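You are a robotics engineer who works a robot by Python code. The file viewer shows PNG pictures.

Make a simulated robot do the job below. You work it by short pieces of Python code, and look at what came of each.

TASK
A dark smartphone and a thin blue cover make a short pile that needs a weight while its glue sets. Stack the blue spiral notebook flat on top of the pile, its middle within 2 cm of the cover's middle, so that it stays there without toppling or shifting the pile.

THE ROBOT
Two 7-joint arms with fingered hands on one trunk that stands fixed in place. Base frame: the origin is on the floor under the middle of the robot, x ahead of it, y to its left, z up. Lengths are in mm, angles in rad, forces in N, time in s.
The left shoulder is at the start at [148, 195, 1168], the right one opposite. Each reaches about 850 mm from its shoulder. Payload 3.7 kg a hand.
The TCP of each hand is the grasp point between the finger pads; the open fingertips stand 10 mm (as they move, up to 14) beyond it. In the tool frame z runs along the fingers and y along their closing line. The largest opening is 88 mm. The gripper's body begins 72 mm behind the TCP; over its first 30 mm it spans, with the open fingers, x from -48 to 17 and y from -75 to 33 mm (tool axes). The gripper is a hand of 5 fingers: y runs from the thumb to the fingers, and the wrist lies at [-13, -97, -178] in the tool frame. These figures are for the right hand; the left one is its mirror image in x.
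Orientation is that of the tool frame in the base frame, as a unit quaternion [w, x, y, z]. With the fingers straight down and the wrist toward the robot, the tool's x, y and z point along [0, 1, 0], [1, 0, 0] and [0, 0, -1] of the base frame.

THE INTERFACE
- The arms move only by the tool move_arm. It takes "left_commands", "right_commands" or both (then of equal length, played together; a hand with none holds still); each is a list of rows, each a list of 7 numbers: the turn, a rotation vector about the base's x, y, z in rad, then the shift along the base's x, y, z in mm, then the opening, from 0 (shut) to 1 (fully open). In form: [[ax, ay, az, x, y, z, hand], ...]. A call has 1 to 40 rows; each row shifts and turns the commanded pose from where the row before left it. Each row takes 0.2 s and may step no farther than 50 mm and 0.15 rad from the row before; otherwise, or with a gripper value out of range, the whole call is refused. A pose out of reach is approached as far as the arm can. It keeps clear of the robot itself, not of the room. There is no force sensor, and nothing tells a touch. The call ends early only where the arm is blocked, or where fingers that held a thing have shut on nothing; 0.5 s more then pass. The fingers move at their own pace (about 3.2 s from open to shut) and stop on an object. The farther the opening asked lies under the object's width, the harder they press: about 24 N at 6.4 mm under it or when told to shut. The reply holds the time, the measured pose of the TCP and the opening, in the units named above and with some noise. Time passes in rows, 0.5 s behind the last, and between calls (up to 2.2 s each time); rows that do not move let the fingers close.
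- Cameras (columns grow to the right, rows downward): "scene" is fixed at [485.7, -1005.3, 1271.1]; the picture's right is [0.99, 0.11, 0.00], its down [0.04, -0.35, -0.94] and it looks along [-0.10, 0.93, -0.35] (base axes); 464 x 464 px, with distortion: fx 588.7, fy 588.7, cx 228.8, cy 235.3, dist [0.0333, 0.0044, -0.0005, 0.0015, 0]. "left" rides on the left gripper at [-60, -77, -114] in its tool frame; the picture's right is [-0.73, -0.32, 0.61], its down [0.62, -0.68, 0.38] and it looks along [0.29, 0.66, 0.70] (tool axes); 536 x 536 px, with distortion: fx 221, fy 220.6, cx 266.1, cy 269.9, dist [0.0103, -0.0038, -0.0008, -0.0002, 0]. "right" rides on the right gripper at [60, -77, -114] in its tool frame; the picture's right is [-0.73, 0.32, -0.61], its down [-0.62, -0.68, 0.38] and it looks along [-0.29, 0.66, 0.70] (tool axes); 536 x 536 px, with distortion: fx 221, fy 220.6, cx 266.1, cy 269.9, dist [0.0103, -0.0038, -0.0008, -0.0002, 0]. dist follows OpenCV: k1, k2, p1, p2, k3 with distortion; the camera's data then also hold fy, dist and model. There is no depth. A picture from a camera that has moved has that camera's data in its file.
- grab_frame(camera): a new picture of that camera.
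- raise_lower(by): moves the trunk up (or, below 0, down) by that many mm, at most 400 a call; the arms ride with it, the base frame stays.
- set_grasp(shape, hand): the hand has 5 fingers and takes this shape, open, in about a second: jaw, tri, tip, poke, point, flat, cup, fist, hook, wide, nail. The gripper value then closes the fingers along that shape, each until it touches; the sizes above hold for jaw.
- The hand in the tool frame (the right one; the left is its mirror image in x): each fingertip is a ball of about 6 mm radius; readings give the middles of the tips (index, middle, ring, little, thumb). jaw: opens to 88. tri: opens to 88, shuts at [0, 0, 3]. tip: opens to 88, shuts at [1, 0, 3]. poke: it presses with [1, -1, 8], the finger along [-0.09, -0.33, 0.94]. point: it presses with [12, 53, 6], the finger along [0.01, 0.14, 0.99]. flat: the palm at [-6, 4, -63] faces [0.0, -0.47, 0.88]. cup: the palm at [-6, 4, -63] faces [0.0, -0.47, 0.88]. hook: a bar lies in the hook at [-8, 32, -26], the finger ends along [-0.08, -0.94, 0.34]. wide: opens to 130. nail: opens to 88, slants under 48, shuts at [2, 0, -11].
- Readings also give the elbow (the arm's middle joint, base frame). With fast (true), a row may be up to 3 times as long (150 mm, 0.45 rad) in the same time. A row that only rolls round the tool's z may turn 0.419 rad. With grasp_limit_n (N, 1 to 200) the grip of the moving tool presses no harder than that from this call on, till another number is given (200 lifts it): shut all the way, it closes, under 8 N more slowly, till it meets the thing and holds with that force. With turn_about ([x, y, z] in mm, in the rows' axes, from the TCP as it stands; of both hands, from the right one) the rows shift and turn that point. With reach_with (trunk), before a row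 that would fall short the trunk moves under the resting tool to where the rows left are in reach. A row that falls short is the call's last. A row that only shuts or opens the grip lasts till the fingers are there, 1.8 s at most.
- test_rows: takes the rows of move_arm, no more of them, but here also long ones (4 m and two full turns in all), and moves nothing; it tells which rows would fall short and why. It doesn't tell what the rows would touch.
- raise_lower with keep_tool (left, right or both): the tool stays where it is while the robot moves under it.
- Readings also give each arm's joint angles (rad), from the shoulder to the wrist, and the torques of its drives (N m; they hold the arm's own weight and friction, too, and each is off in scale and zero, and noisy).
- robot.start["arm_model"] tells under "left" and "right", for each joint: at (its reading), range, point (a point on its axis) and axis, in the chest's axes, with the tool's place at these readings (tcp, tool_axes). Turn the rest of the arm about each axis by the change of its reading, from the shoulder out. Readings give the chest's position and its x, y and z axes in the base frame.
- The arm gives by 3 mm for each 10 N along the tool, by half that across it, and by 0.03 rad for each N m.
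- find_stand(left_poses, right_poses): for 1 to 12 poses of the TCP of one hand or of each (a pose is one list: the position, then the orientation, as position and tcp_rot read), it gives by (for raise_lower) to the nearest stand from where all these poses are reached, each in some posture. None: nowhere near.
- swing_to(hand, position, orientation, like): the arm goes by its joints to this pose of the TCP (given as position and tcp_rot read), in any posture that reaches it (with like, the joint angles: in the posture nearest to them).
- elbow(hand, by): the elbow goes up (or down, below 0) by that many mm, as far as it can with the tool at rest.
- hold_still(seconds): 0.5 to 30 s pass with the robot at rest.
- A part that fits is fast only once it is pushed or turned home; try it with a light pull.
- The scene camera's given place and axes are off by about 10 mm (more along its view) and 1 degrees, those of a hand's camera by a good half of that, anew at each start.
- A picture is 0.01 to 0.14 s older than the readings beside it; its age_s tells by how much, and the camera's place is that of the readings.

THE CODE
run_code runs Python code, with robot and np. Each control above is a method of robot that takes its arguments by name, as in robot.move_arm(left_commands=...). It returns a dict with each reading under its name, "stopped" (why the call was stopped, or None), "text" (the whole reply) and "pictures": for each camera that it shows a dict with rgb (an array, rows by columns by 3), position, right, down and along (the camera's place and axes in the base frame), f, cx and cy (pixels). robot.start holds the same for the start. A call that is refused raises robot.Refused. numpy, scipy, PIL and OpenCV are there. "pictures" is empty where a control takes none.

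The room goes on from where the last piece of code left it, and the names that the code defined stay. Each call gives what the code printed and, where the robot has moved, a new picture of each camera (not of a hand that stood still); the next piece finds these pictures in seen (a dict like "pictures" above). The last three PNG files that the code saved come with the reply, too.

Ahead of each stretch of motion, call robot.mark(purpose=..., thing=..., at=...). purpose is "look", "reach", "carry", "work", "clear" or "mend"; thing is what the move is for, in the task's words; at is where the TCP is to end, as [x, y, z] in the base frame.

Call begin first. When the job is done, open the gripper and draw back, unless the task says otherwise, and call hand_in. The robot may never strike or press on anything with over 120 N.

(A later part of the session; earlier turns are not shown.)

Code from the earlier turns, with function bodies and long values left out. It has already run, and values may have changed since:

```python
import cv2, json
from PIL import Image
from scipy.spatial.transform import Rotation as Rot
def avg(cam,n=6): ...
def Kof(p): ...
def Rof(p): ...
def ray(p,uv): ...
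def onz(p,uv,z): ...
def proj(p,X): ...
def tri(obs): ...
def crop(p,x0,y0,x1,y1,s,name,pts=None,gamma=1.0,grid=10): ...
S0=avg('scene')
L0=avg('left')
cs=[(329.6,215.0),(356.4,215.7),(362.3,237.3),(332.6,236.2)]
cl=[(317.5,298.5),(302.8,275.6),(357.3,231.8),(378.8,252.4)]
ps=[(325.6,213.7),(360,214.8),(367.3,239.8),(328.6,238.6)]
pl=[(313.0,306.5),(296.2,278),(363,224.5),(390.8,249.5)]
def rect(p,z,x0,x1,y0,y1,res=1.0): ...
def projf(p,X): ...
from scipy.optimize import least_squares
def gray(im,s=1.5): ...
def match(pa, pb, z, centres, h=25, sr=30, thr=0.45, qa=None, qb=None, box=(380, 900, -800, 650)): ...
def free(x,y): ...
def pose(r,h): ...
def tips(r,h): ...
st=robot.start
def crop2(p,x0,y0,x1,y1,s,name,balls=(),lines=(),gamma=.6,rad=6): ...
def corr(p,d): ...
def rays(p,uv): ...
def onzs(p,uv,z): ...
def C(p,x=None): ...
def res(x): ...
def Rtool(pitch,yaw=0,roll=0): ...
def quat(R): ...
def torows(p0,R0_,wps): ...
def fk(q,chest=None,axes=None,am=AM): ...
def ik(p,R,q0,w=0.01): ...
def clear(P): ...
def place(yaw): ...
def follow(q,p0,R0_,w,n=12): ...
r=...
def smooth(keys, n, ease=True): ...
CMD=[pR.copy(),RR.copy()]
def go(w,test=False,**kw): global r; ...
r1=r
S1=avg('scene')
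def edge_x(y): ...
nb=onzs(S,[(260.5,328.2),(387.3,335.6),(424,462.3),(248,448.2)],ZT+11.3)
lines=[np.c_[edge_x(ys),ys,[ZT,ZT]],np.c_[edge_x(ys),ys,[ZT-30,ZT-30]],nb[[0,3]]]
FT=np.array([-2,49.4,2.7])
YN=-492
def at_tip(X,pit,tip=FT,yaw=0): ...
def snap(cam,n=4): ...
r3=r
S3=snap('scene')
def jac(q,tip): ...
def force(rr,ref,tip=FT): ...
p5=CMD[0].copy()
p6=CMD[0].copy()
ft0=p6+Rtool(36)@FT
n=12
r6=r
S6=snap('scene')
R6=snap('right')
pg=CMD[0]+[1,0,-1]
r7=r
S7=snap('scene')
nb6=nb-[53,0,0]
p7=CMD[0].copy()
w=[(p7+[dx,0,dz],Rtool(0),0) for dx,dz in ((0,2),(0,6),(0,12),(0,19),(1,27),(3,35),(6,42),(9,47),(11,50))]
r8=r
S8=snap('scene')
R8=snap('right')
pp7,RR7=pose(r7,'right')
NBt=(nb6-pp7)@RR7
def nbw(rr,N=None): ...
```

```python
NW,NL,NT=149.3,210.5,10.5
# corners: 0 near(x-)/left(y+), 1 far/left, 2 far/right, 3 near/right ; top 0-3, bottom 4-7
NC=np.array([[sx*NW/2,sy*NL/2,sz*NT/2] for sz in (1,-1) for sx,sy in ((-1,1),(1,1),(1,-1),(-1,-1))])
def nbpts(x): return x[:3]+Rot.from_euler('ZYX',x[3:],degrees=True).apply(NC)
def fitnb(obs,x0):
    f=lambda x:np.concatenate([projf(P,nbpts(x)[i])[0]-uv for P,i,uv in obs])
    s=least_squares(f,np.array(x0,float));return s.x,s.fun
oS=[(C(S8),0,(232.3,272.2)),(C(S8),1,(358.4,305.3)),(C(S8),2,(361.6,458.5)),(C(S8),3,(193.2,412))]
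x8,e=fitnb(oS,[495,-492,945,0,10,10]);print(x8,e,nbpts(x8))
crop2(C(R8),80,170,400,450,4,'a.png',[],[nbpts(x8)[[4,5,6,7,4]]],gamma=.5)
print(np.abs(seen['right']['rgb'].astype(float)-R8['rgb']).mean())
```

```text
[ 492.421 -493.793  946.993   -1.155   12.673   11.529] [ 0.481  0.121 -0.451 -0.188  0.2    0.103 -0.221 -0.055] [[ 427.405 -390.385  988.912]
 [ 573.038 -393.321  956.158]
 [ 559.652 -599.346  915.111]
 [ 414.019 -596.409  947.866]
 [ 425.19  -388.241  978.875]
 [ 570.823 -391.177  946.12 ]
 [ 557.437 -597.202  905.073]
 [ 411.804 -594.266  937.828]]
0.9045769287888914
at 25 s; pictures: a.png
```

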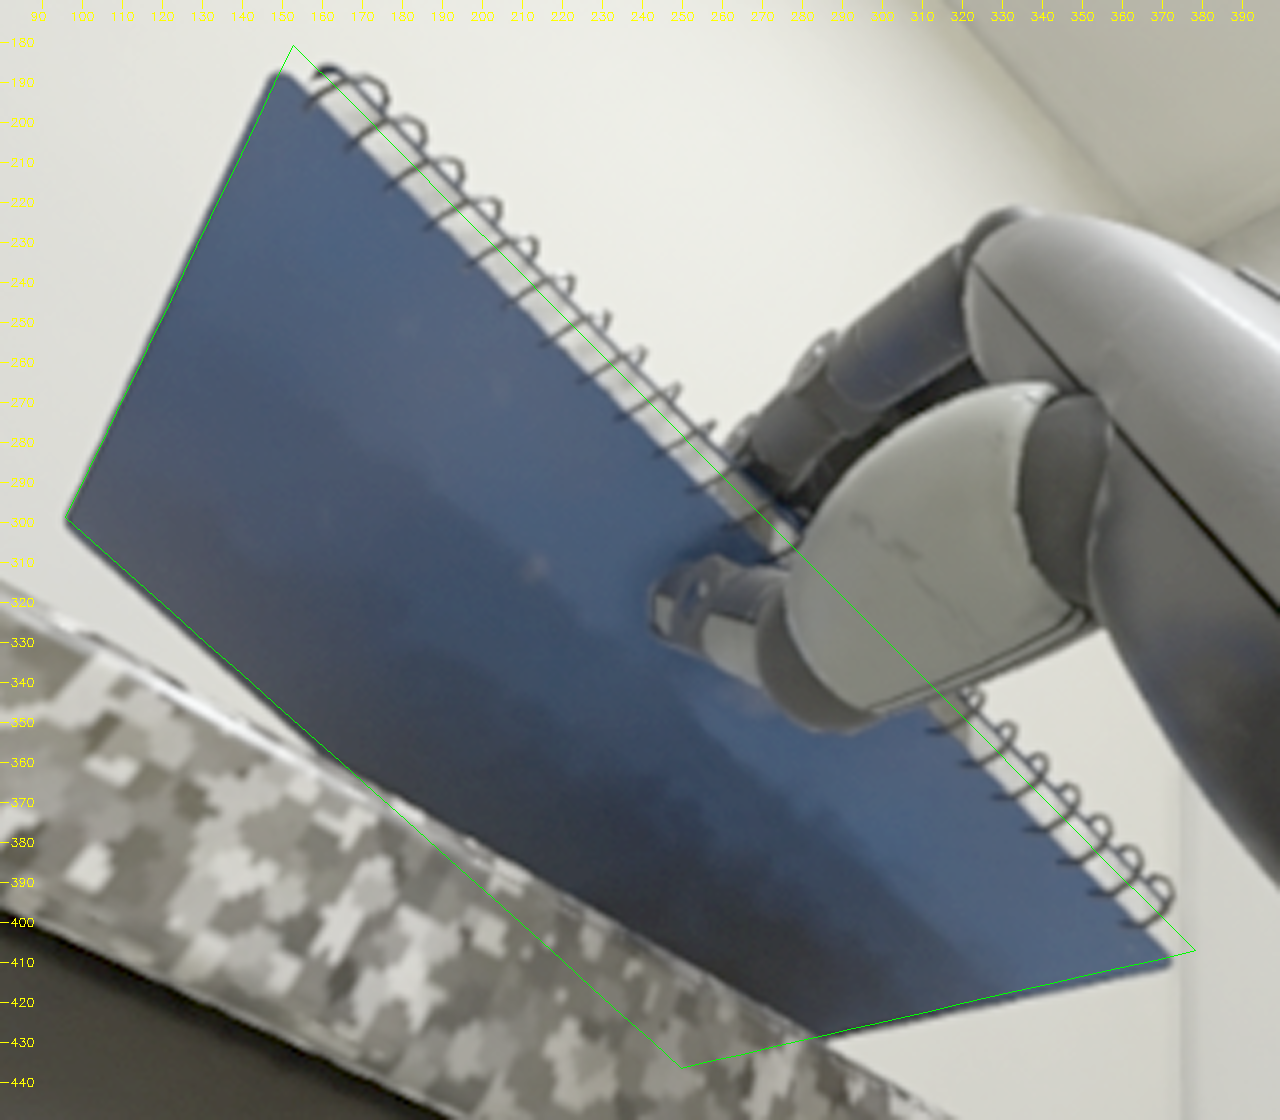

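```python
def place(yaw,ro):
    c=np.array([590,3,0]);d=np.array([np.cos(np.radians(yaw)),np.sin(np.radians(yaw)),0]);b=c-60*d
    return [(b+[0,0,970],Rtool(3,yaw,ro),0),(b+[0,0,950],Rtool(5,yaw,ro),0),(b+[0,0,935],Rtool(20,yaw,ro),.35),(b+[0,0,935],Rtool(32,yaw,ro),.35),(b-30*d+[0,0,940],Rtool(32,yaw,ro),.35)]
ro=-11
first=[((445,-485,975),Rtool(0,0,ro),0)]
for name,mid,yaw in [('direct',[((490,-250,985),Rtool(0,0,ro),0)],0),
   ('fwd',[((540,-350,1020),Rtool(5,0,ro),0),((550,-100,1010),Rtool(5,0,ro),0)],0),
   ('fwd10',[((530,-350,1020),Rtool(10,0,ro),0),((550,-100,1010),Rtool(10,0,ro),0)],0),
   ('fwd15',[((520,-350,1020),Rtool(15,0,ro),0),((540,-100,1010),Rtool(15,0,ro),0)],0),
   ('pitch20',[((500,-380,1010),Rtool(20,0,ro),0),((530,-80,1010),Rtool(20,0,ro),0)],0),
   ('y15',[((490,-250,985),Rtool(0,10,ro),0)],15),
   ('y25',[((490,-250,985),Rtool(0,15,ro),0)],25),
   ('y35',[((490,-250,985),Rtool(0,20,ro),0)],35),
   ]:
    print(name,len(first+mid),go(first+mid+place(yaw,ro),test=True))
```

```text
direct 2 right hand would fall short: row 3, 4, 5, 6, 7 (row 3: the arm would meet the robot's body; short by 100.0 mm and 0.017 rad; another posture of the arm reaches the last pose; with reach_with the robot looks for a place from which the rows are in reach)
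fwd 3 right hand would fall short: row 4, 5, 6, 7, 8 (row 4: the arm would meet the robot's body; short by 100.0 mm and 0.017 rad; another posture of the arm reaches the last pose; with reach_with the robot looks for a place from which the rows are in reach)
fwd10 3 right hand would fall short: row 4, 5, 6, 7, 8 (row 4: the arm would meet the robot's body; short by 106.0 mm and 0.122 rad; another posture of the arm reaches the last pose; with reach_with the robot looks for a place from which the rows are in reach)
fwd15 3 every row is in reach
pitch20 3 right hand would fall short: row 3 (row 3: joint 4 at its end (1 is at the shoulder); short by 118.0 mm and 0.0 rad; another posture of the arm reaches the last pose; with reach_with the robot looks for a place from which the rows are in reach)
y15 2 every row is in reach
y25 2 every row is in reach
y35 2 every row is in reach
at 25 s; pictures: scene
```

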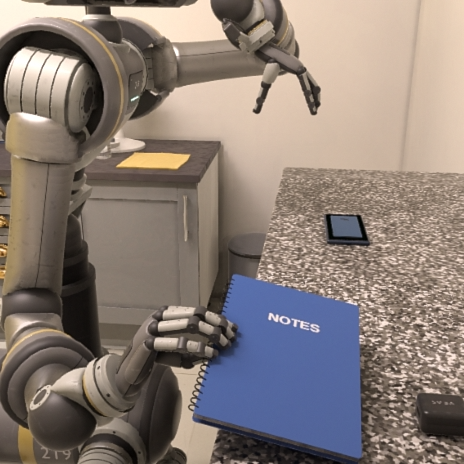

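```python
w=smooth([(0,*CMD[0],0,0,0,0),(1,450,-484,974,-2,1,-11,0)],7)
go(w);r9=r
S9=snap('scene');R9=snap('right')
p8,RR8=pose(r8,'right');N8=(nbpts(x8)-p8)@RR8
crop2(C(S9),130,240,430,464,5,'a.png',tips(r9,'right'),[nbw(r9,N8)[[0,1,2,3,0]]])
crop2(C(R9),80,170,400,450,4,'b.png',[],[nbw(r9,N8)[[4,5,6,7,4]]],gamma=.5)
```

```text
t: 26.8
right_position: [449.2, -483.8, 974.0]
right_tcp_rot: [0.551, 0.437, 0.542, 0.461]
right_finger_gap: 6.3
right_shape: jaw
right_fingertips: [[8.4, 10.4, 4.5], [-9.8, 8.4, 2.5], [-22.6, 9.3, -0.3], [-35.7, 7.7, -9.9], [0.2, -10.5, 1.8]]
right_joint angles: [0.192, 0.108, 1.047, 1.761, 2.393, -1.129, -1.901]
right_joint torques: [4.88, 10.57, 1.91, 5.21, 1.01, -0.26, -0.12]
right_elbow: [114.1, -257.5, 841.0]
right joints allow a turn about the tool's z of: [2.094, -1.92]
trunk travel left (down, up): [-189.0, 226.0]
chest position: [129.1, -0.4, 1174.9]
chest axes: [[0.9439, 0.0001, -0.3303], [0.0, 1.0, 0.0002], [0.3303, -0.0002, 0.9439]]
at 27 s; pictures: scene, right, a.png, b.png
```

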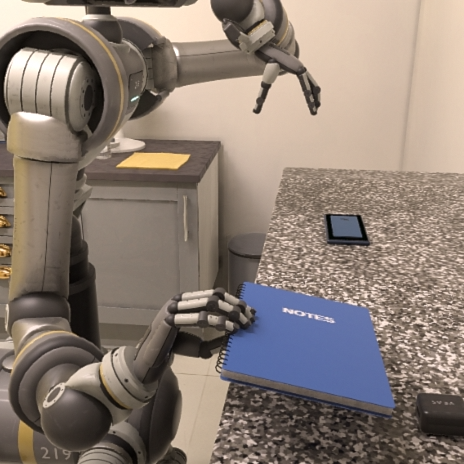

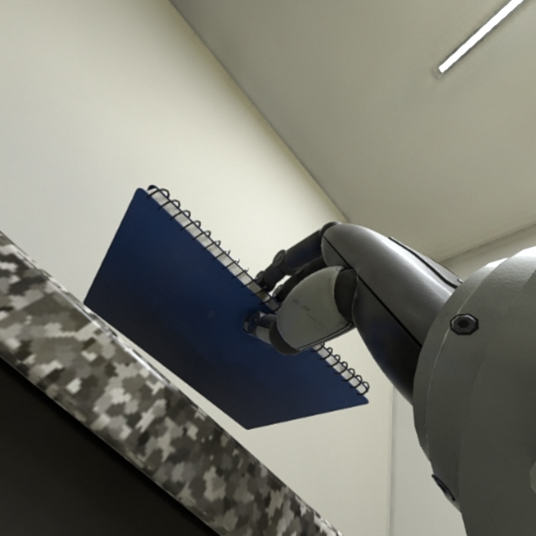

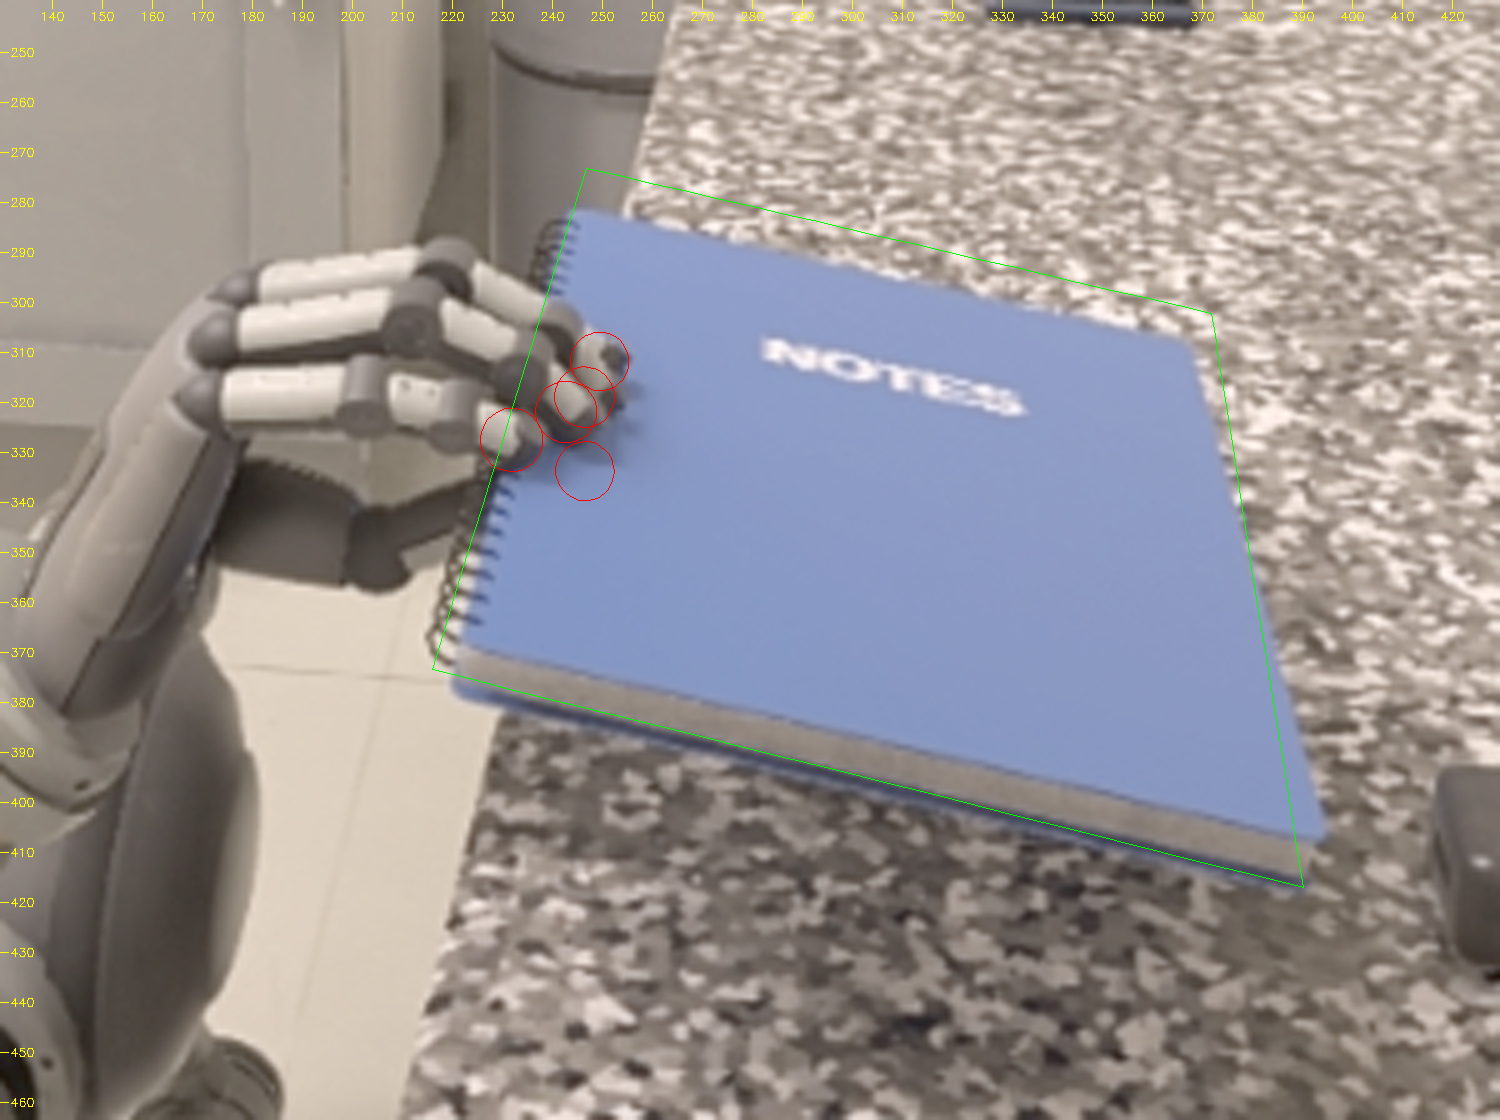

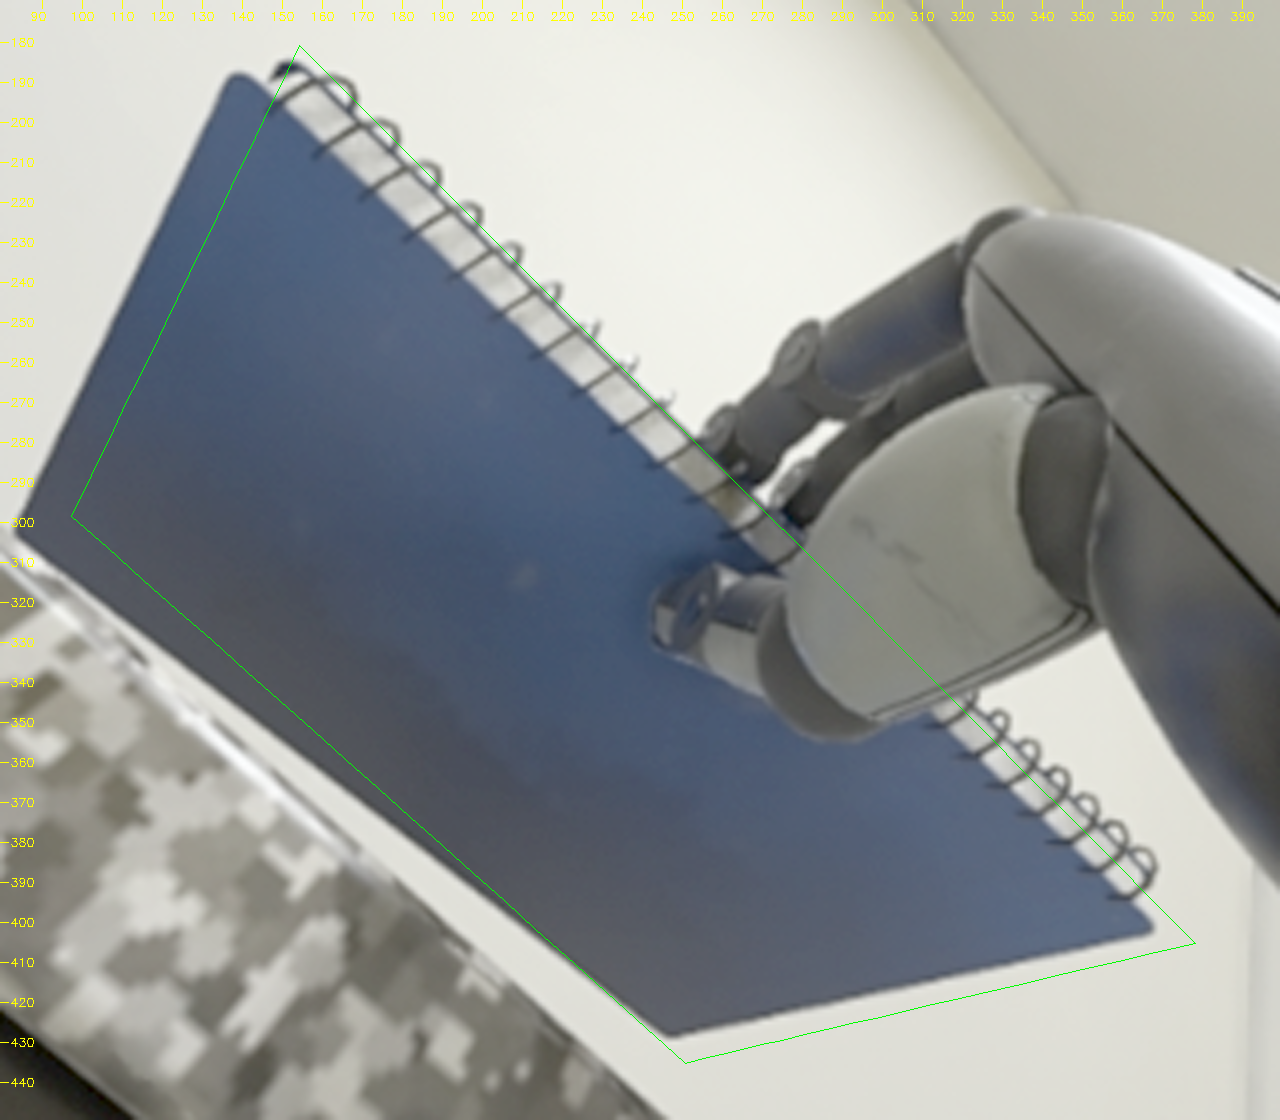

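```python
oS=[(C(S9),0,(243.2,280.3)),(C(S9),1,(368.2,308.6)),(C(S9),2,(395.2,408)),(C(S9),3,(221.3,368))]
oR=[(C(R9),4,(138,185)),(C(R9),5,(82.3,303)),(C(R9),6,(246.3,429.3)),(C(R9),7,(369.7,402.8))]
for o in (oS,oR,oS+oR):
    x9,e=fitnb(o,[510,-484,960,0,10,0]);print(x9,e.round(1))
print(nbpts(x9));Rn=Rot.from_euler('ZYX',x9[3:],degrees=True)
print('tips in notebook frame',Rn.inv().apply(tips(r9,'right')-x9[:3])+[NW/2,0,0])
cov=np.array([tri([(C(S0),a),(C(L0),b)])[0] for a,b in zip(cs,cl)]);pho=np.array([tri([(C(S0),a),(C(L0),b)])[0] for a,b in zip(ps,pl)])
print(cov,cov.mean(0),pho.mean(0))
print('pile diff',np.abs(S9['rgb'][208:248,320:372].astype(float)-S0['rgb'][208:248,320:372]).mean())
ro=-7
for yaw in (12,18,25):
    w=[((505,-250,990),Rtool(-2,yaw*.7,ro),0)]+place(yaw,ro)
    print(yaw,go(w,test=True))
```

```text
[ 510.979 -484.419  962.222   -1.205   10.163   -4.298] [ 0.5  0.4 -0.5 -0.5  0.2  0.3 -0.2 -0.3]
[ 513.237 -484.835  960.229   -0.981    9.847   -3.932] [-0.   0.1  0.  -0.  -0.2 -0.   0.1 -0.1]
[ 512.079 -484.488  960.765   -1.136    9.84    -4.144] [ 1.3  1.7  0.4  0.2  1.5  1.7  1.   2.1 -0.1 -1.9  0.2 -0.6  0.8 -0.9
  1.5 -1.8]
[[ 440.226 -377.689  971.189]
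 [ 587.3   -380.605  945.672]
 [ 585.737 -590.565  960.66 ]
 [ 438.663 -587.649  986.176]
 [ 438.421 -378.412  960.87 ]
 [ 585.496 -381.328  935.354]
 [ 583.933 -591.288  950.342]
 [ 436.858 -588.372  975.858]]
tips in notebook frame [[ 12.725   8.997  12.21 ]
 [ 11.132  -9.353  12.141]
 [  8.175 -22.006  14.048]
 [ -0.926 -35.423  12.179]
 [ 14.349  -1.775  -7.606]]
[[565.292  59.178 913.859]
 [615.749  59.215 914.717]
 [616.152 -52.393 913.617]
 [565.657 -52.293 913.115]] [590.713   3.427 913.827] [590.596   3.307 912.796]
pile diff 0.555448717948718
12 every row is in reach
18 every row is in reach
25 every row is in reach
at 27 s; pictures: scene
```

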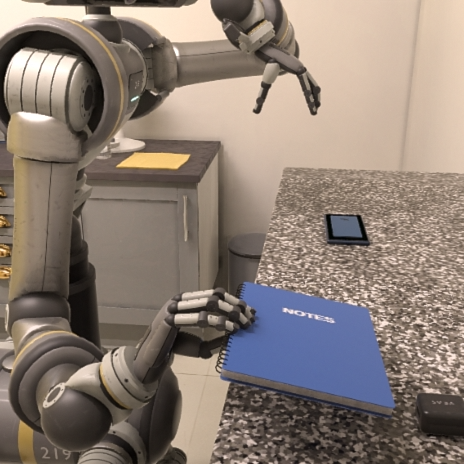

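```python
def prof(P,rr,xt=0,s=4):
    p,R=pose(rr,'right');zs=np.arange(-200,30,1/s);ys=np.arange(70,-130,-1/s)
    Y,Z=np.meshgrid(ys,zs,indexing='ij');T=np.stack([np.full_like(Y,xt),Y,Z],-1).reshape(-1,3)
    uv=projf(C(P),p+T@R.T).reshape(len(ys),len(zs),2).astype(np.float32)
    im=cv2.remap((255*(P['rgb']/255.)**.6).astype(np.uint8),uv[...,0],uv[...,1],cv2.INTER_CUBIC)
    for z in range(-180,30,20):
        for y in range(-120,70,20): cv2.circle(im,(int((z+200)*s),int((70-y)*s)),2,(255,0,0),-1)
        cv2.putText(im,str(z),(int((z+200)*s)-14,14),0,.45,(255,255,0),1)
    for y in range(-120,70,20): cv2.putText(im,str(y),(2,int((70-y)*s)+4),0,.45,(255,255,0),1)
    return im
Image.fromarray(np.vstack([np.hstack([prof(S9,r9),prof(S1,r1)]),np.hstack([prof(S0,st),prof(S3,r3)])])).save('a.png')
```

```text
at 27 s; pictures: a.png
```

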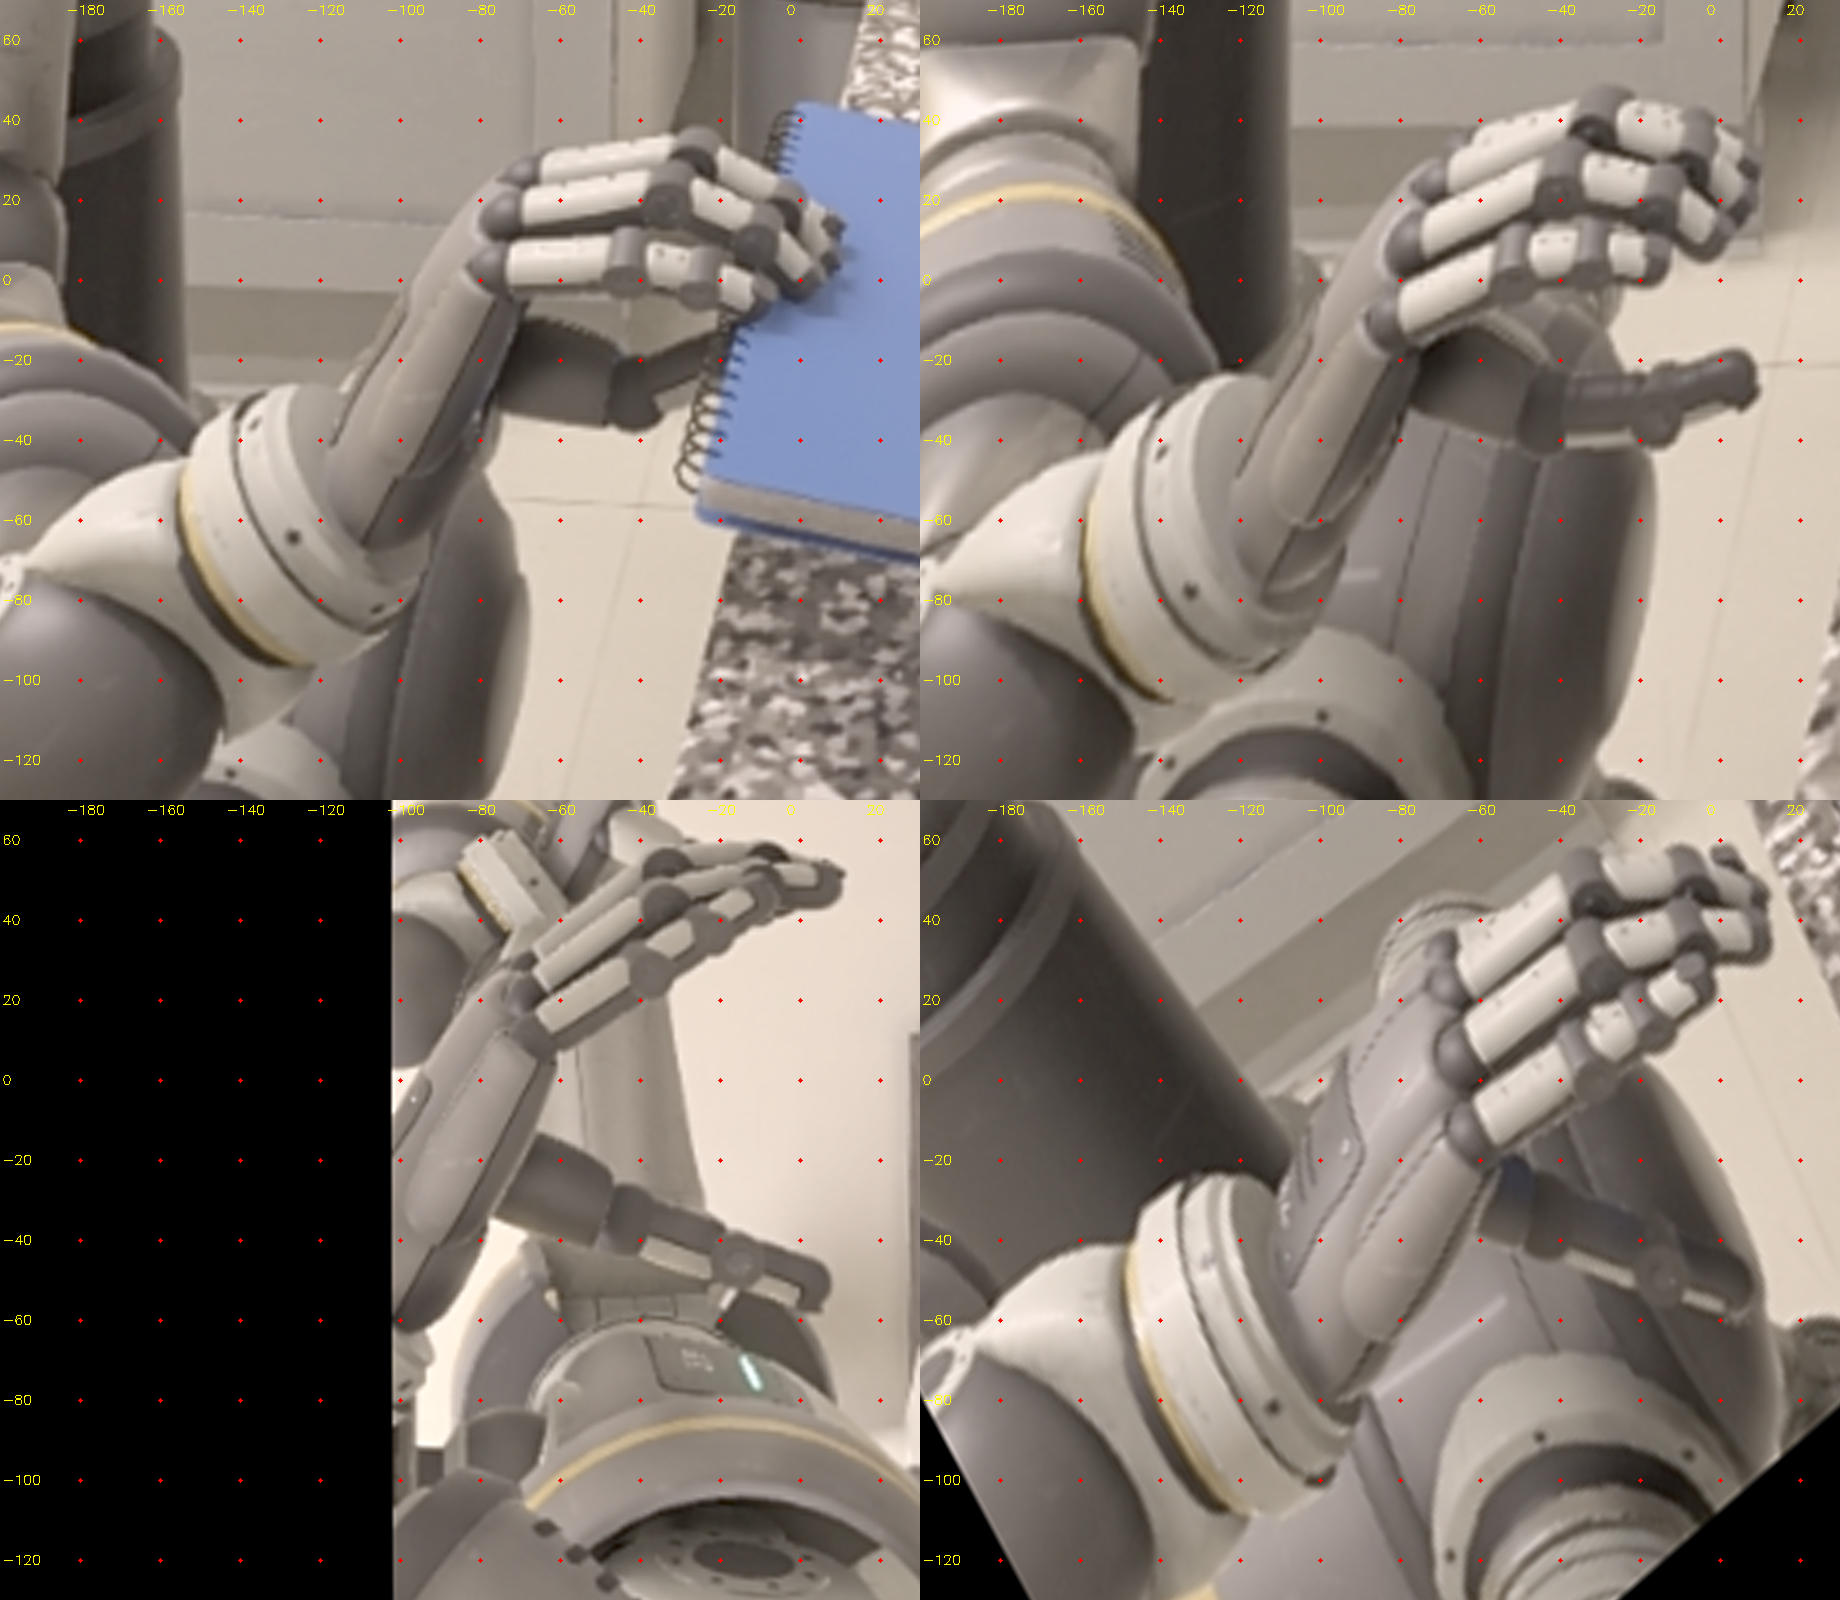

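```python
CC=np.array([590.7,3.4,0]);ZT=904.3
def dirs(yaw):
    a=np.radians(yaw);return np.array([np.cos(a),np.sin(a),0]),np.array([-np.sin(a),np.cos(a),0])
def thumb_at(u,v,h,pit,yaw,ro,g):
    d,n=dirs(yaw);R=Rtool(pit,yaw,ro);ty=-max(9.3,6.5+43.6*g)
    return (CC+u*d+v*n+[0,0,ZT+h]-R@np.array([.5,ty,2.2]),R,g)
def carry(yaw,n=26):
    e=thumb_at(-59,0,55,4,yaw,-7,0)[0]
    return smooth([(0,*CMD[0],-2,1,-11,0),(.4,492,-300,985,0,yaw*.55,-8,0),(.8,521,-105,980,3,yaw*.95,-7,0),(1,*e,4,yaw,-7,0)],n)
for yaw in (6,9,12,15,18):
    c=carry(yaw,8)
    w=c+[thumb_at(-58,0,34,5,yaw,-7,0),thumb_at(-63,0,22,10,yaw,-4,.5),thumb_at(-68,0,10,15,yaw,0,1),thumb_at(-100,0,11,16,yaw,0,1),thumb_at(-150,-40,45,10,yaw+8,0,1)]
    print(yaw,c[-1][0],go(w,test=True))
```

```text
6 [530.419  -2.295 968.722] right hand would fall short: row 7, 8, 9, 10, 11, 12 (row 7: the arm would meet the robot's body; short by 6.0 mm and 0.0 rad; another posture of the arm reaches the last pose; with reach_with the robot looks for a place from which the rows are in reach)
9 [530.799  -5.442 968.722] right hand would fall short: row 8, 9, 10, 11, 12 (row 8: the arm would meet the robot's body; short by 20.0 mm and 0.0 rad; another posture of the arm reaches the last pose; with reach_with the robot looks for a place from which the rows are in reach)
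12 [531.344  -8.565 968.722] every row is in reach
15 [532.052 -11.655 968.722] every row is in reach
18 [532.92  -14.704 968.722] every row is in reach
at 27 s; pictures: scene
```

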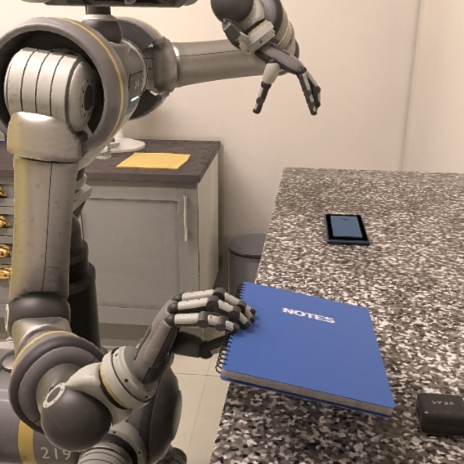

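```python
YAW=17
e=thumb_at(-60,0,62,4,YAW,-7,0)[0]
w=smooth([(0,*CMD[0],-2,1,-11,0),(.4,492,-300,988,0,YAW*.55,-7.5,0),(.8,521,-105,986,3,YAW*.95,-7,0),(1,*e,4,YAW,-7,0)],24)
t=go(w,test=True);print(t)
if t.startswith('every'):
    robot.mark(purpose="carry",thing="blue spiral notebook",at=[533,-14,948])
    go(w);r10=r
    S10=snap('scene');R10=snap('right');L10=snap('left')
    p9,RR9=pose(r9,'right');N9=(nbpts(x9)-p9)@RR9;Nw=nbw(r10,N9)
    crop2(C(S10),200,140,420,290,6,'a.png',[],[Nw[[0,1,2,3,0]],cov[[0,1,2,3,0]]])
    crop2(C(R10),60,160,400,450,4,'b.png',[],[Nw[[4,5,6,7,4]],cov[[0,1,2,3,0]]],gamma=.5)
    crop2(C(L10),230,150,470,380,5,'c.png',[],[Nw[[0,1,2,3,0]],cov[[0,1,2,3,0]]])
```

```text
every row is in reach
t: 32.1
right_position: [532.8, -14.6, 976.9]
right_tcp_rot: [0.439, 0.398, 0.613, 0.523]
right_finger_gap: 5.9
right_shape: jaw
right_fingertips: [[7.2, 11.5, 3.6], [-9.1, 8.9, 4.1], [-22.6, 7.5, -0.1], [-36.7, 8.0, -10.7], [-0.9, -9.5, 2.0]]
right_joint angles: [0.012, -0.044, -0.314, 2.136, 2.639, -0.335, -2.873]
right_joint torques: [5.63, -1.75, -1.01, 6.24, -0.18, -1.29, 0.01]
right_elbow: [67.8, -170.5, 843.9]
right joints allow a turn about the tool's z of: [0.175, -1.396]
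trunk travel left (down, up): [-189.0, 226.0]
chest position: [130.3, -0.9, 1174.2]
chest axes: [[0.943, 0.0, -0.3329], [0.0, 1.0, 0.0001], [0.3329, -0.0001, 0.943]]
at 32 s; pictures: scene, right, a.png, b.png, c.png
```

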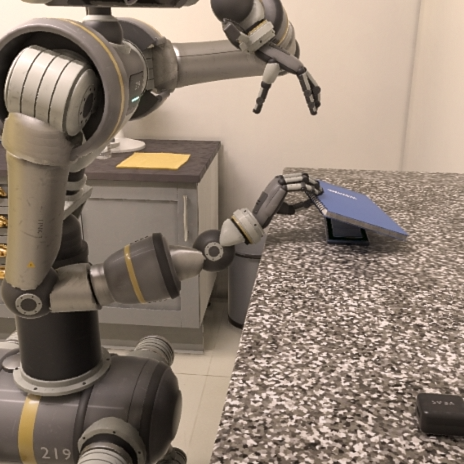

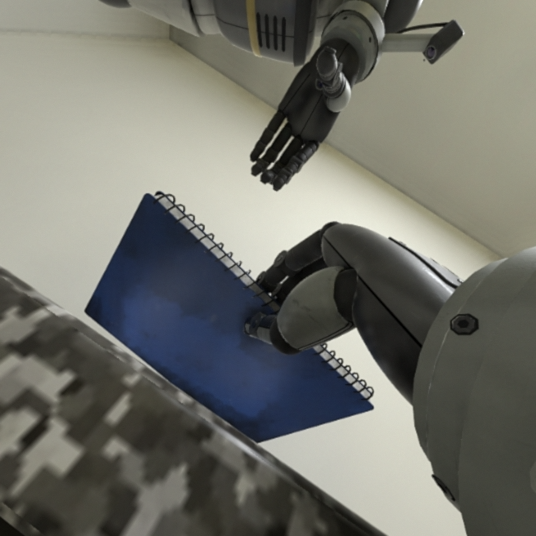

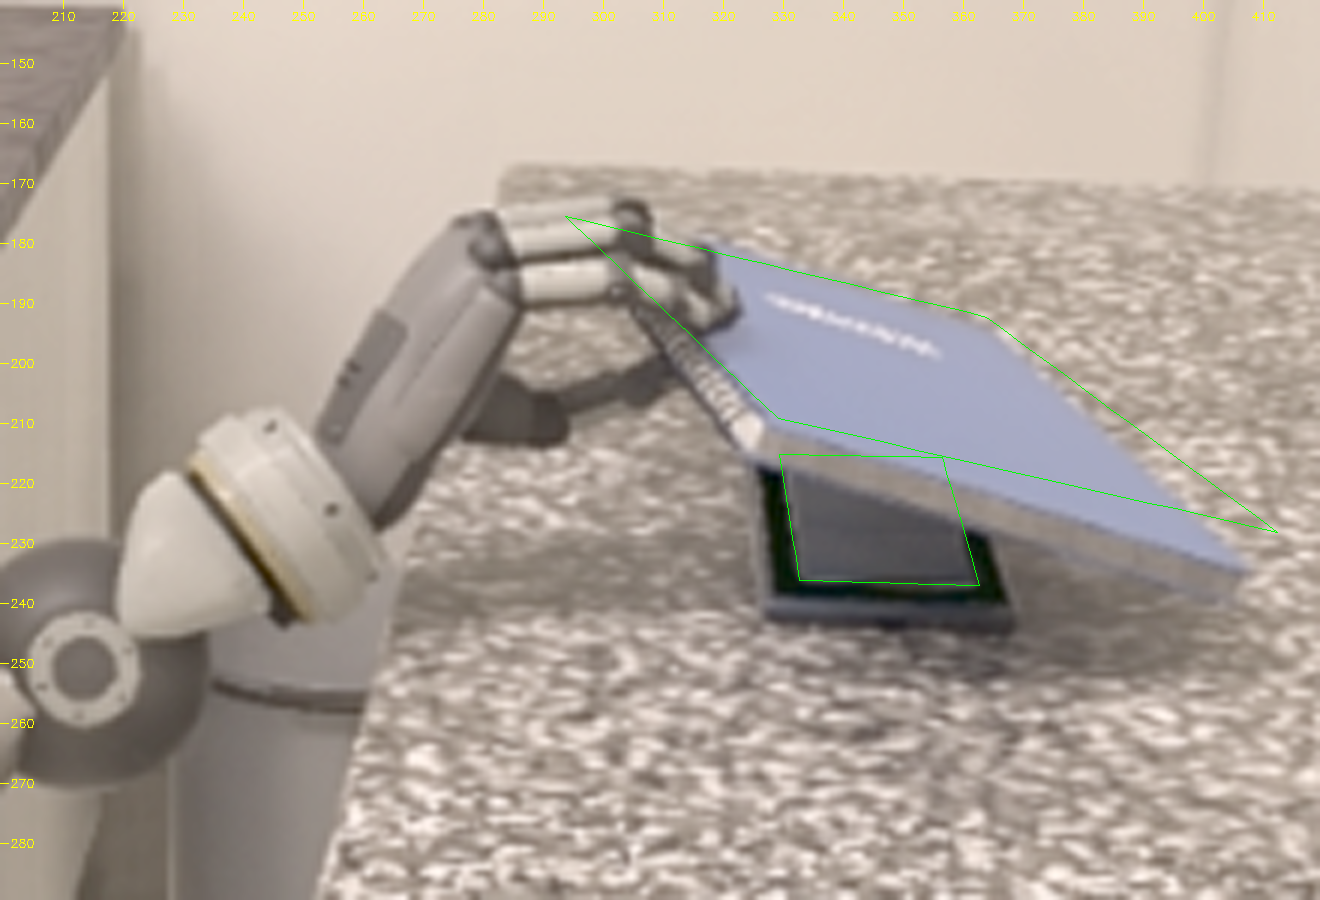

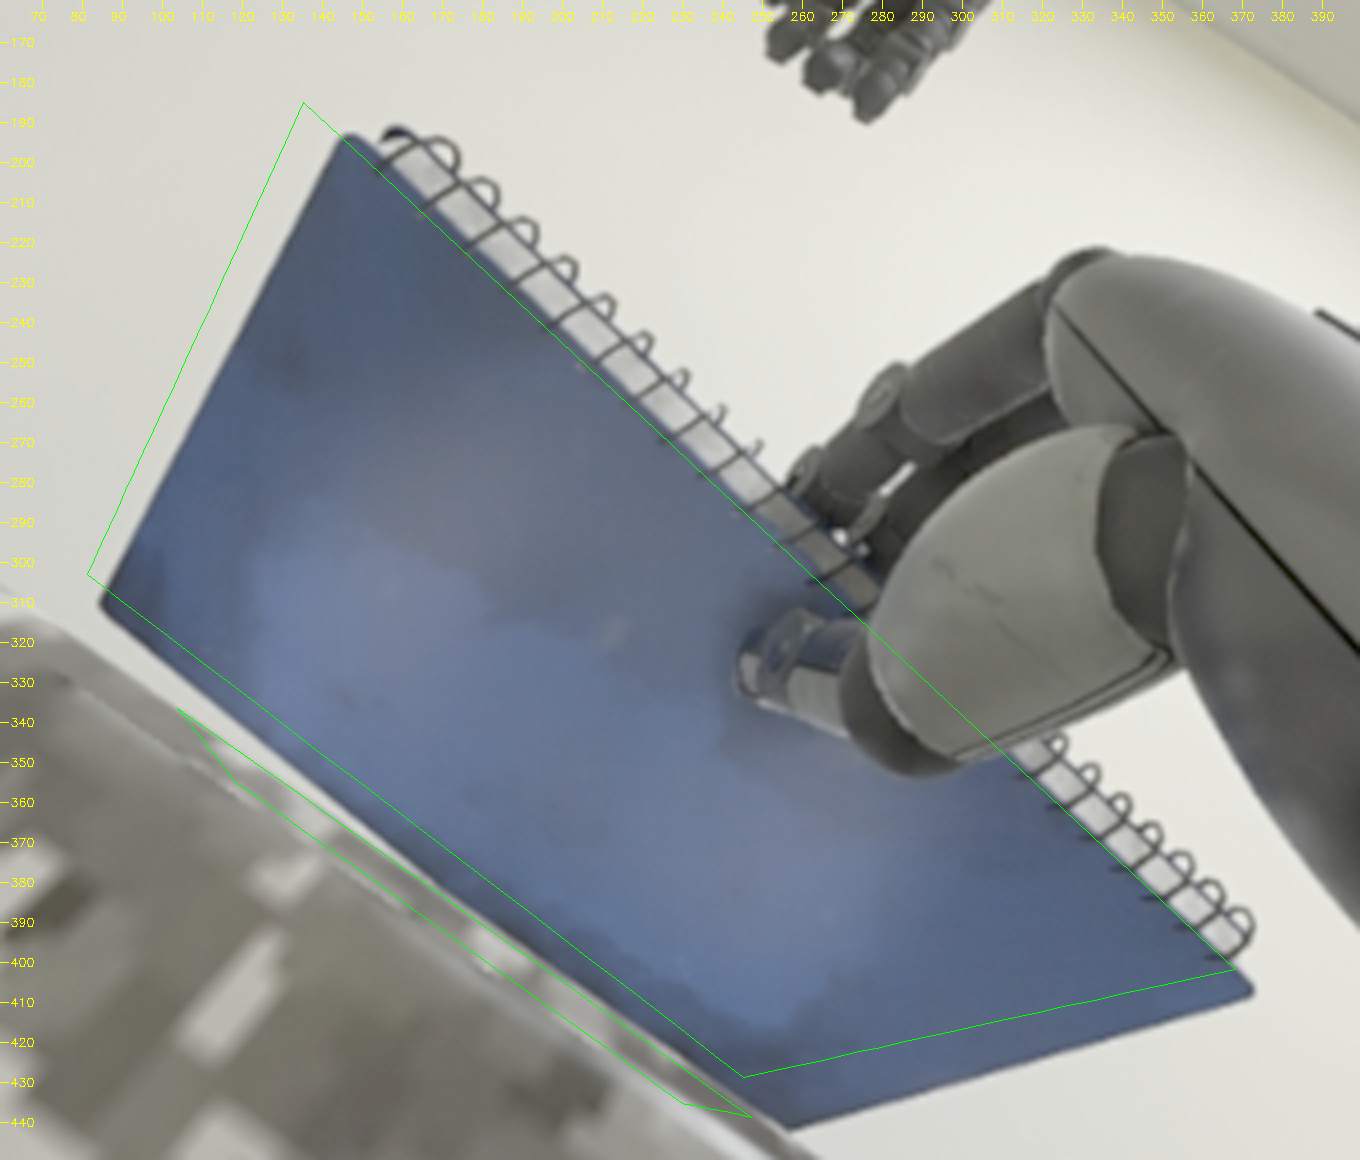

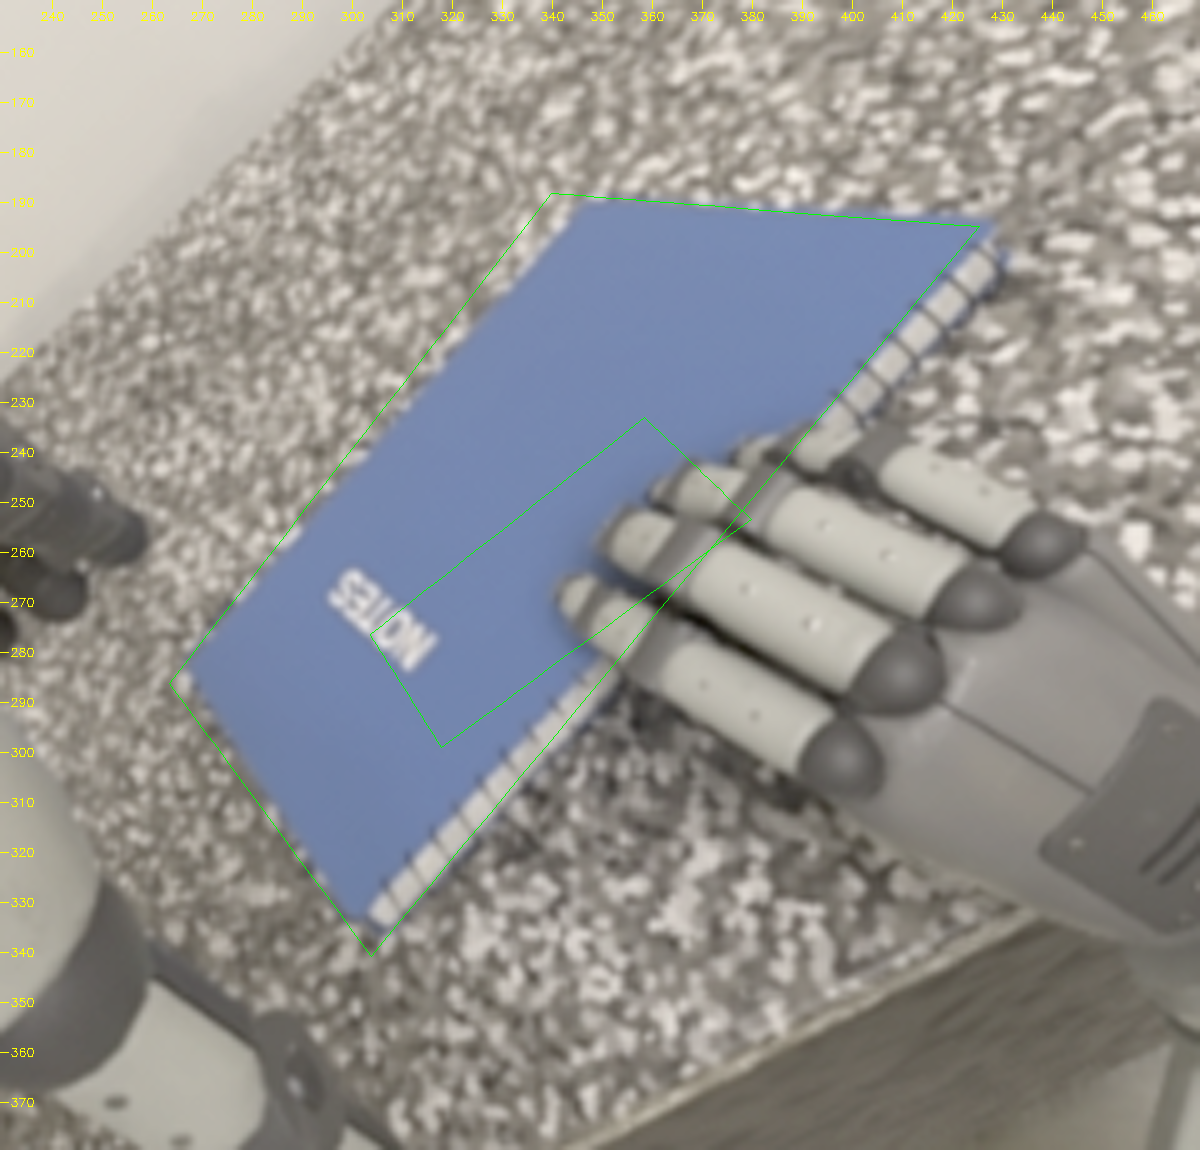

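```python
oS=[(C(S10),2,(408.3,234.6)),(C(S10),3,(327.2,209.4)),(C(S10),1,(364.5,194.3))]
oR=[(C(R10),4,(146,190.3)),(C(R10),5,(83.3,310.5)),(C(R10),6,(256.8,442.5)),(C(R10),7,(374.8,407.8))]
oL=[(C(L10),0,(302.3,336.3)),(C(L10),1,(266,283)),(C(L10),2,(346.5,189)),(C(L10),3,(429.6,192.8))]
for o in (oL,oR,oS+oL,oS+oR+oL):
    x10,e=fitnb(o,[590,0,955,15,18,0]);print(x10,e.round(1))
print(nbpts(x10));Rn=Rot.from_euler('ZYX',x10[3:],degrees=True)
print('tips in notebook frame',Rn.inv().apply(tips(r10,'right')-x10[:3])+[NW/2,0,0]);print(tips(r10,'right')[4],CMD[0],R10['position'],L10['position'])
m=match(C(L0),C(L10),ZT,[(x,y) for x in (520,740,780) for y in (-220,-180,200)],sr=8);print([(a[3]-a[2]).round(1) for a in m])
```

```text
[591.859  -2.262 955.586  14.521  18.632   1.352] [-0.2 -0.5  0.3  0.6 -0.5 -0.3  0.3  0.2]
[590.9    -4.26  955.194  14.055  18.316   0.999] [-0.6  0.6  1.7  1.3 -6.  -0.9  3.4 -1.2]
[590.524  -2.109 956.491  14.524  19.184   1.559] [ 1.4 -0.4  0.3  0.1  0.2  0.1 -0.8  0.1  0.3  1.1  0.1  0.2  1.   0.2]
[591.221  -3.452 955.422  14.043  18.54    1.205] [ 1.9 -0.1  0.   1.   1.1  0.8 -0.6 -0.1  1.5  0.8 -6.8 -0.9  2.2 -2.1
  0.3 -0.5  1.   0.   0.9 -0.9  2.3  0.4]
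[[ 499.356   81.925  986.234]
 [ 636.677  116.272  938.76 ]
 [ 686.378  -88.233  934.563]
 [ 549.057 -122.581  982.036]
 [ 496.064   81.329  976.281]
 [ 633.386  115.676  928.808]
 [ 683.086  -88.829  924.61 ]
 [ 545.765 -123.176  972.083]]
tips in notebook frame [[ 11.918  12.381  12.185]
 [ 13.356  -4.069  12.357]
 [  9.895 -17.845  12.06 ]
 [ -0.227 -32.3    12.062]
 [ 15.912   1.233  -7.023]]
[534.703 -16.166 967.467] [531.657 -13.985 975.722] [403.7  -2.9 900.1] [ 395.4  -14.2 1226.9]
[array([1.2, 0.1, 0. ]), array([ 2.5, -0.9,  0. ]), array([ 2.5, -0.7,  0. ]), array([2.2, 0.7, 0. ]), array([ 2.8, -0.9,  0. ]), array([ 2.7, -0.7,  0. ]), array([2.5, 1.2, 0. ])]
at 32 s; pictures: none, as the robot has not moved
```

```python
p10,RR10=pose(r10,'right')
def ontool(P,uv,xt):
    o,d=ray(C(P),uv);o=RR10.T@(o-p10);d=RR10.T@d;return o+d*(xt-o[0])/d[0]
OUT=np.array([ontool(S10,uv,xt) for uv,xt in [((264.3,233),-13),((262,239),-13),((256,243),-13),((264.5,227),-8),((269,222),-8),((272,215),-8),((292,213.6),0),((280,213),0)]]);print(OUT)
def clr(p,R):
    P=p+np.vstack([OUT,OUT[:6]+[-14,2,-2],[[60,-77,-114]]])@R.T;dx=edge_x(P[:,1])-P[:,0];dz=P[:,2]-ZT
    return np.where((dx>0)&(dz>0),np.hypot(dx,dz),np.maximum(dx,dz))
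for pit,z in ((4,956),(4,948),(8,956),(10,950),(12,945),(15,940),(15,950),(20,935)):
    print(pit,z,clr(np.array([537,-8,z]),Rtool(pit,YAW,-7)).round())
```

```text
[[ -13.     -67.456  -90.383]
 [ -13.     -78.091  -93.848]
 [ -13.     -85.173 -104.119]
 [  -8.     -57.96   -89.3  ]
 [  -8.     -49.1    -81.803]
 [  -8.     -36.747  -77.22 ]
 [   0.     -35.628  -38.894]
 [  -0.     -34.696  -60.742]]
4 956 [-2.  2. 12.  2. 10. 22. 19. 22. -3. -1.  9.  5. 14. 25. 45.]
4 948 [-2.  2. 12. -1.  2. 14. 11. 14. -4. -1.  9. -3.  6. 17. 45.]
8 956 [ 2.  6. 17.  8. 16. 27. 22. 26.  3.  3. 13. 12. 20. 31. 50.]
10 950 [ 4.  8. 19.  6. 13. 24. 18. 22.  1.  5. 15.  9. 17. 28. 52.]
12 945 [ 5. 10. 21.  6. 11. 22. 14. 20.  2.  7. 17.  8. 15. 26. 54.]
15 940 [ 7. 13. 24.  8. 11. 21. 12. 18.  4.  9. 20.  9. 15. 25. 57.]
15 950 [10. 13. 24. 16. 21. 31. 22. 28. 11.  9. 20. 18. 25. 35. 57.]
20 935 [10. 16. 27. 12. 14. 24. 11. 19.  8. 12. 24. 13. 18. 28. 61.]
at 32 s; pictures: none, as the robot has not moved
```

```python
xN=np.array([590.6,-2.6,955.8,14.4,18.7,1.3]);RN=Rot.from_euler('ZYX',xN[3:],degrees=True)
PIN=np.array([0,0,2.5]);pinN=RN.inv().apply(CMD[0]+CMD[1]@PIN-xN[:3]);print(pinN)
dN,nN=dirs(14.4);F=CC+73.3*dN+[0,0,ZT];FN=np.array([NW/2,0,-NT/2])
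def hand_for(phi,pit,lift=0,ro=-8):
    Rn=Rot.from_euler('ZY',[14.4,phi],degrees=True);R=Rtool(pit,YAW,ro)
    return F+[0,0,lift]+Rn.apply(pinN-FN)-R@PIN
ks=[(0,*CMD[0],4,YAW,-7,0),(.3,*hand_for(22,7.3,6),7.3,YAW,-8,0),(.5,*hand_for(23.5,9),9,YAW,-8,0),(.75,*hand_for(21.3,14),14,YAW,-7,0),(1,*hand_for(18.8,18.5),18.5,YAW,-6,0)]
wA=smooth(ks,14)
for p,R,g in wA: print(p.round(1),clr(p,R).min().round(1))
th0=wA[-1][0]+wA[-1][1]@[.5,-9.3,2.2];d,n=dirs(YAW);print('thumb u v h',(th0-CC)@d,(th0-CC)@n,th0[2]-ZT)
v0=(th0-CC)@n
print(go(wA+[thumb_at(-63,v0,26,19,YAW,-4,.5),thumb_at(-69,v0,12,19,YAW,-2,1),thumb_at(-100,v0,13,19,YAW,-2,1),thumb_at(-150,-50,45,14,YAW+8,0,1)],test=True))
```

```text
[-60.731   3.75    0.207]
[533.1 -12.3 974. ] 6.3
[534.7 -10.3 971.9] 5.2
[536.5  -8.2 969.7] 4.2
[538.   -6.7 967.6] 3.5
[539.1  -6.1 966. ] 3.2
[539.9  -5.9 964.8] 3.2
[540.3  -5.8 963.7] 3.7
[539.8  -5.9 962.2] 5.4
[538.9  -6.1 960.6] 8.3
[538.1  -6.3 959. ] 11.0
[537.5  -6.5 957.5] 13.1
[536.9  -6.6 956.1] 14.8
[536.4  -6.8 954.9] 16.1
[536.1  -6.9 953.9] 17.1
thumb u v h -56.11108864028595 5.680011314816644 40.069347533136124
every row is in reach
at 32 s; pictures: scene
```

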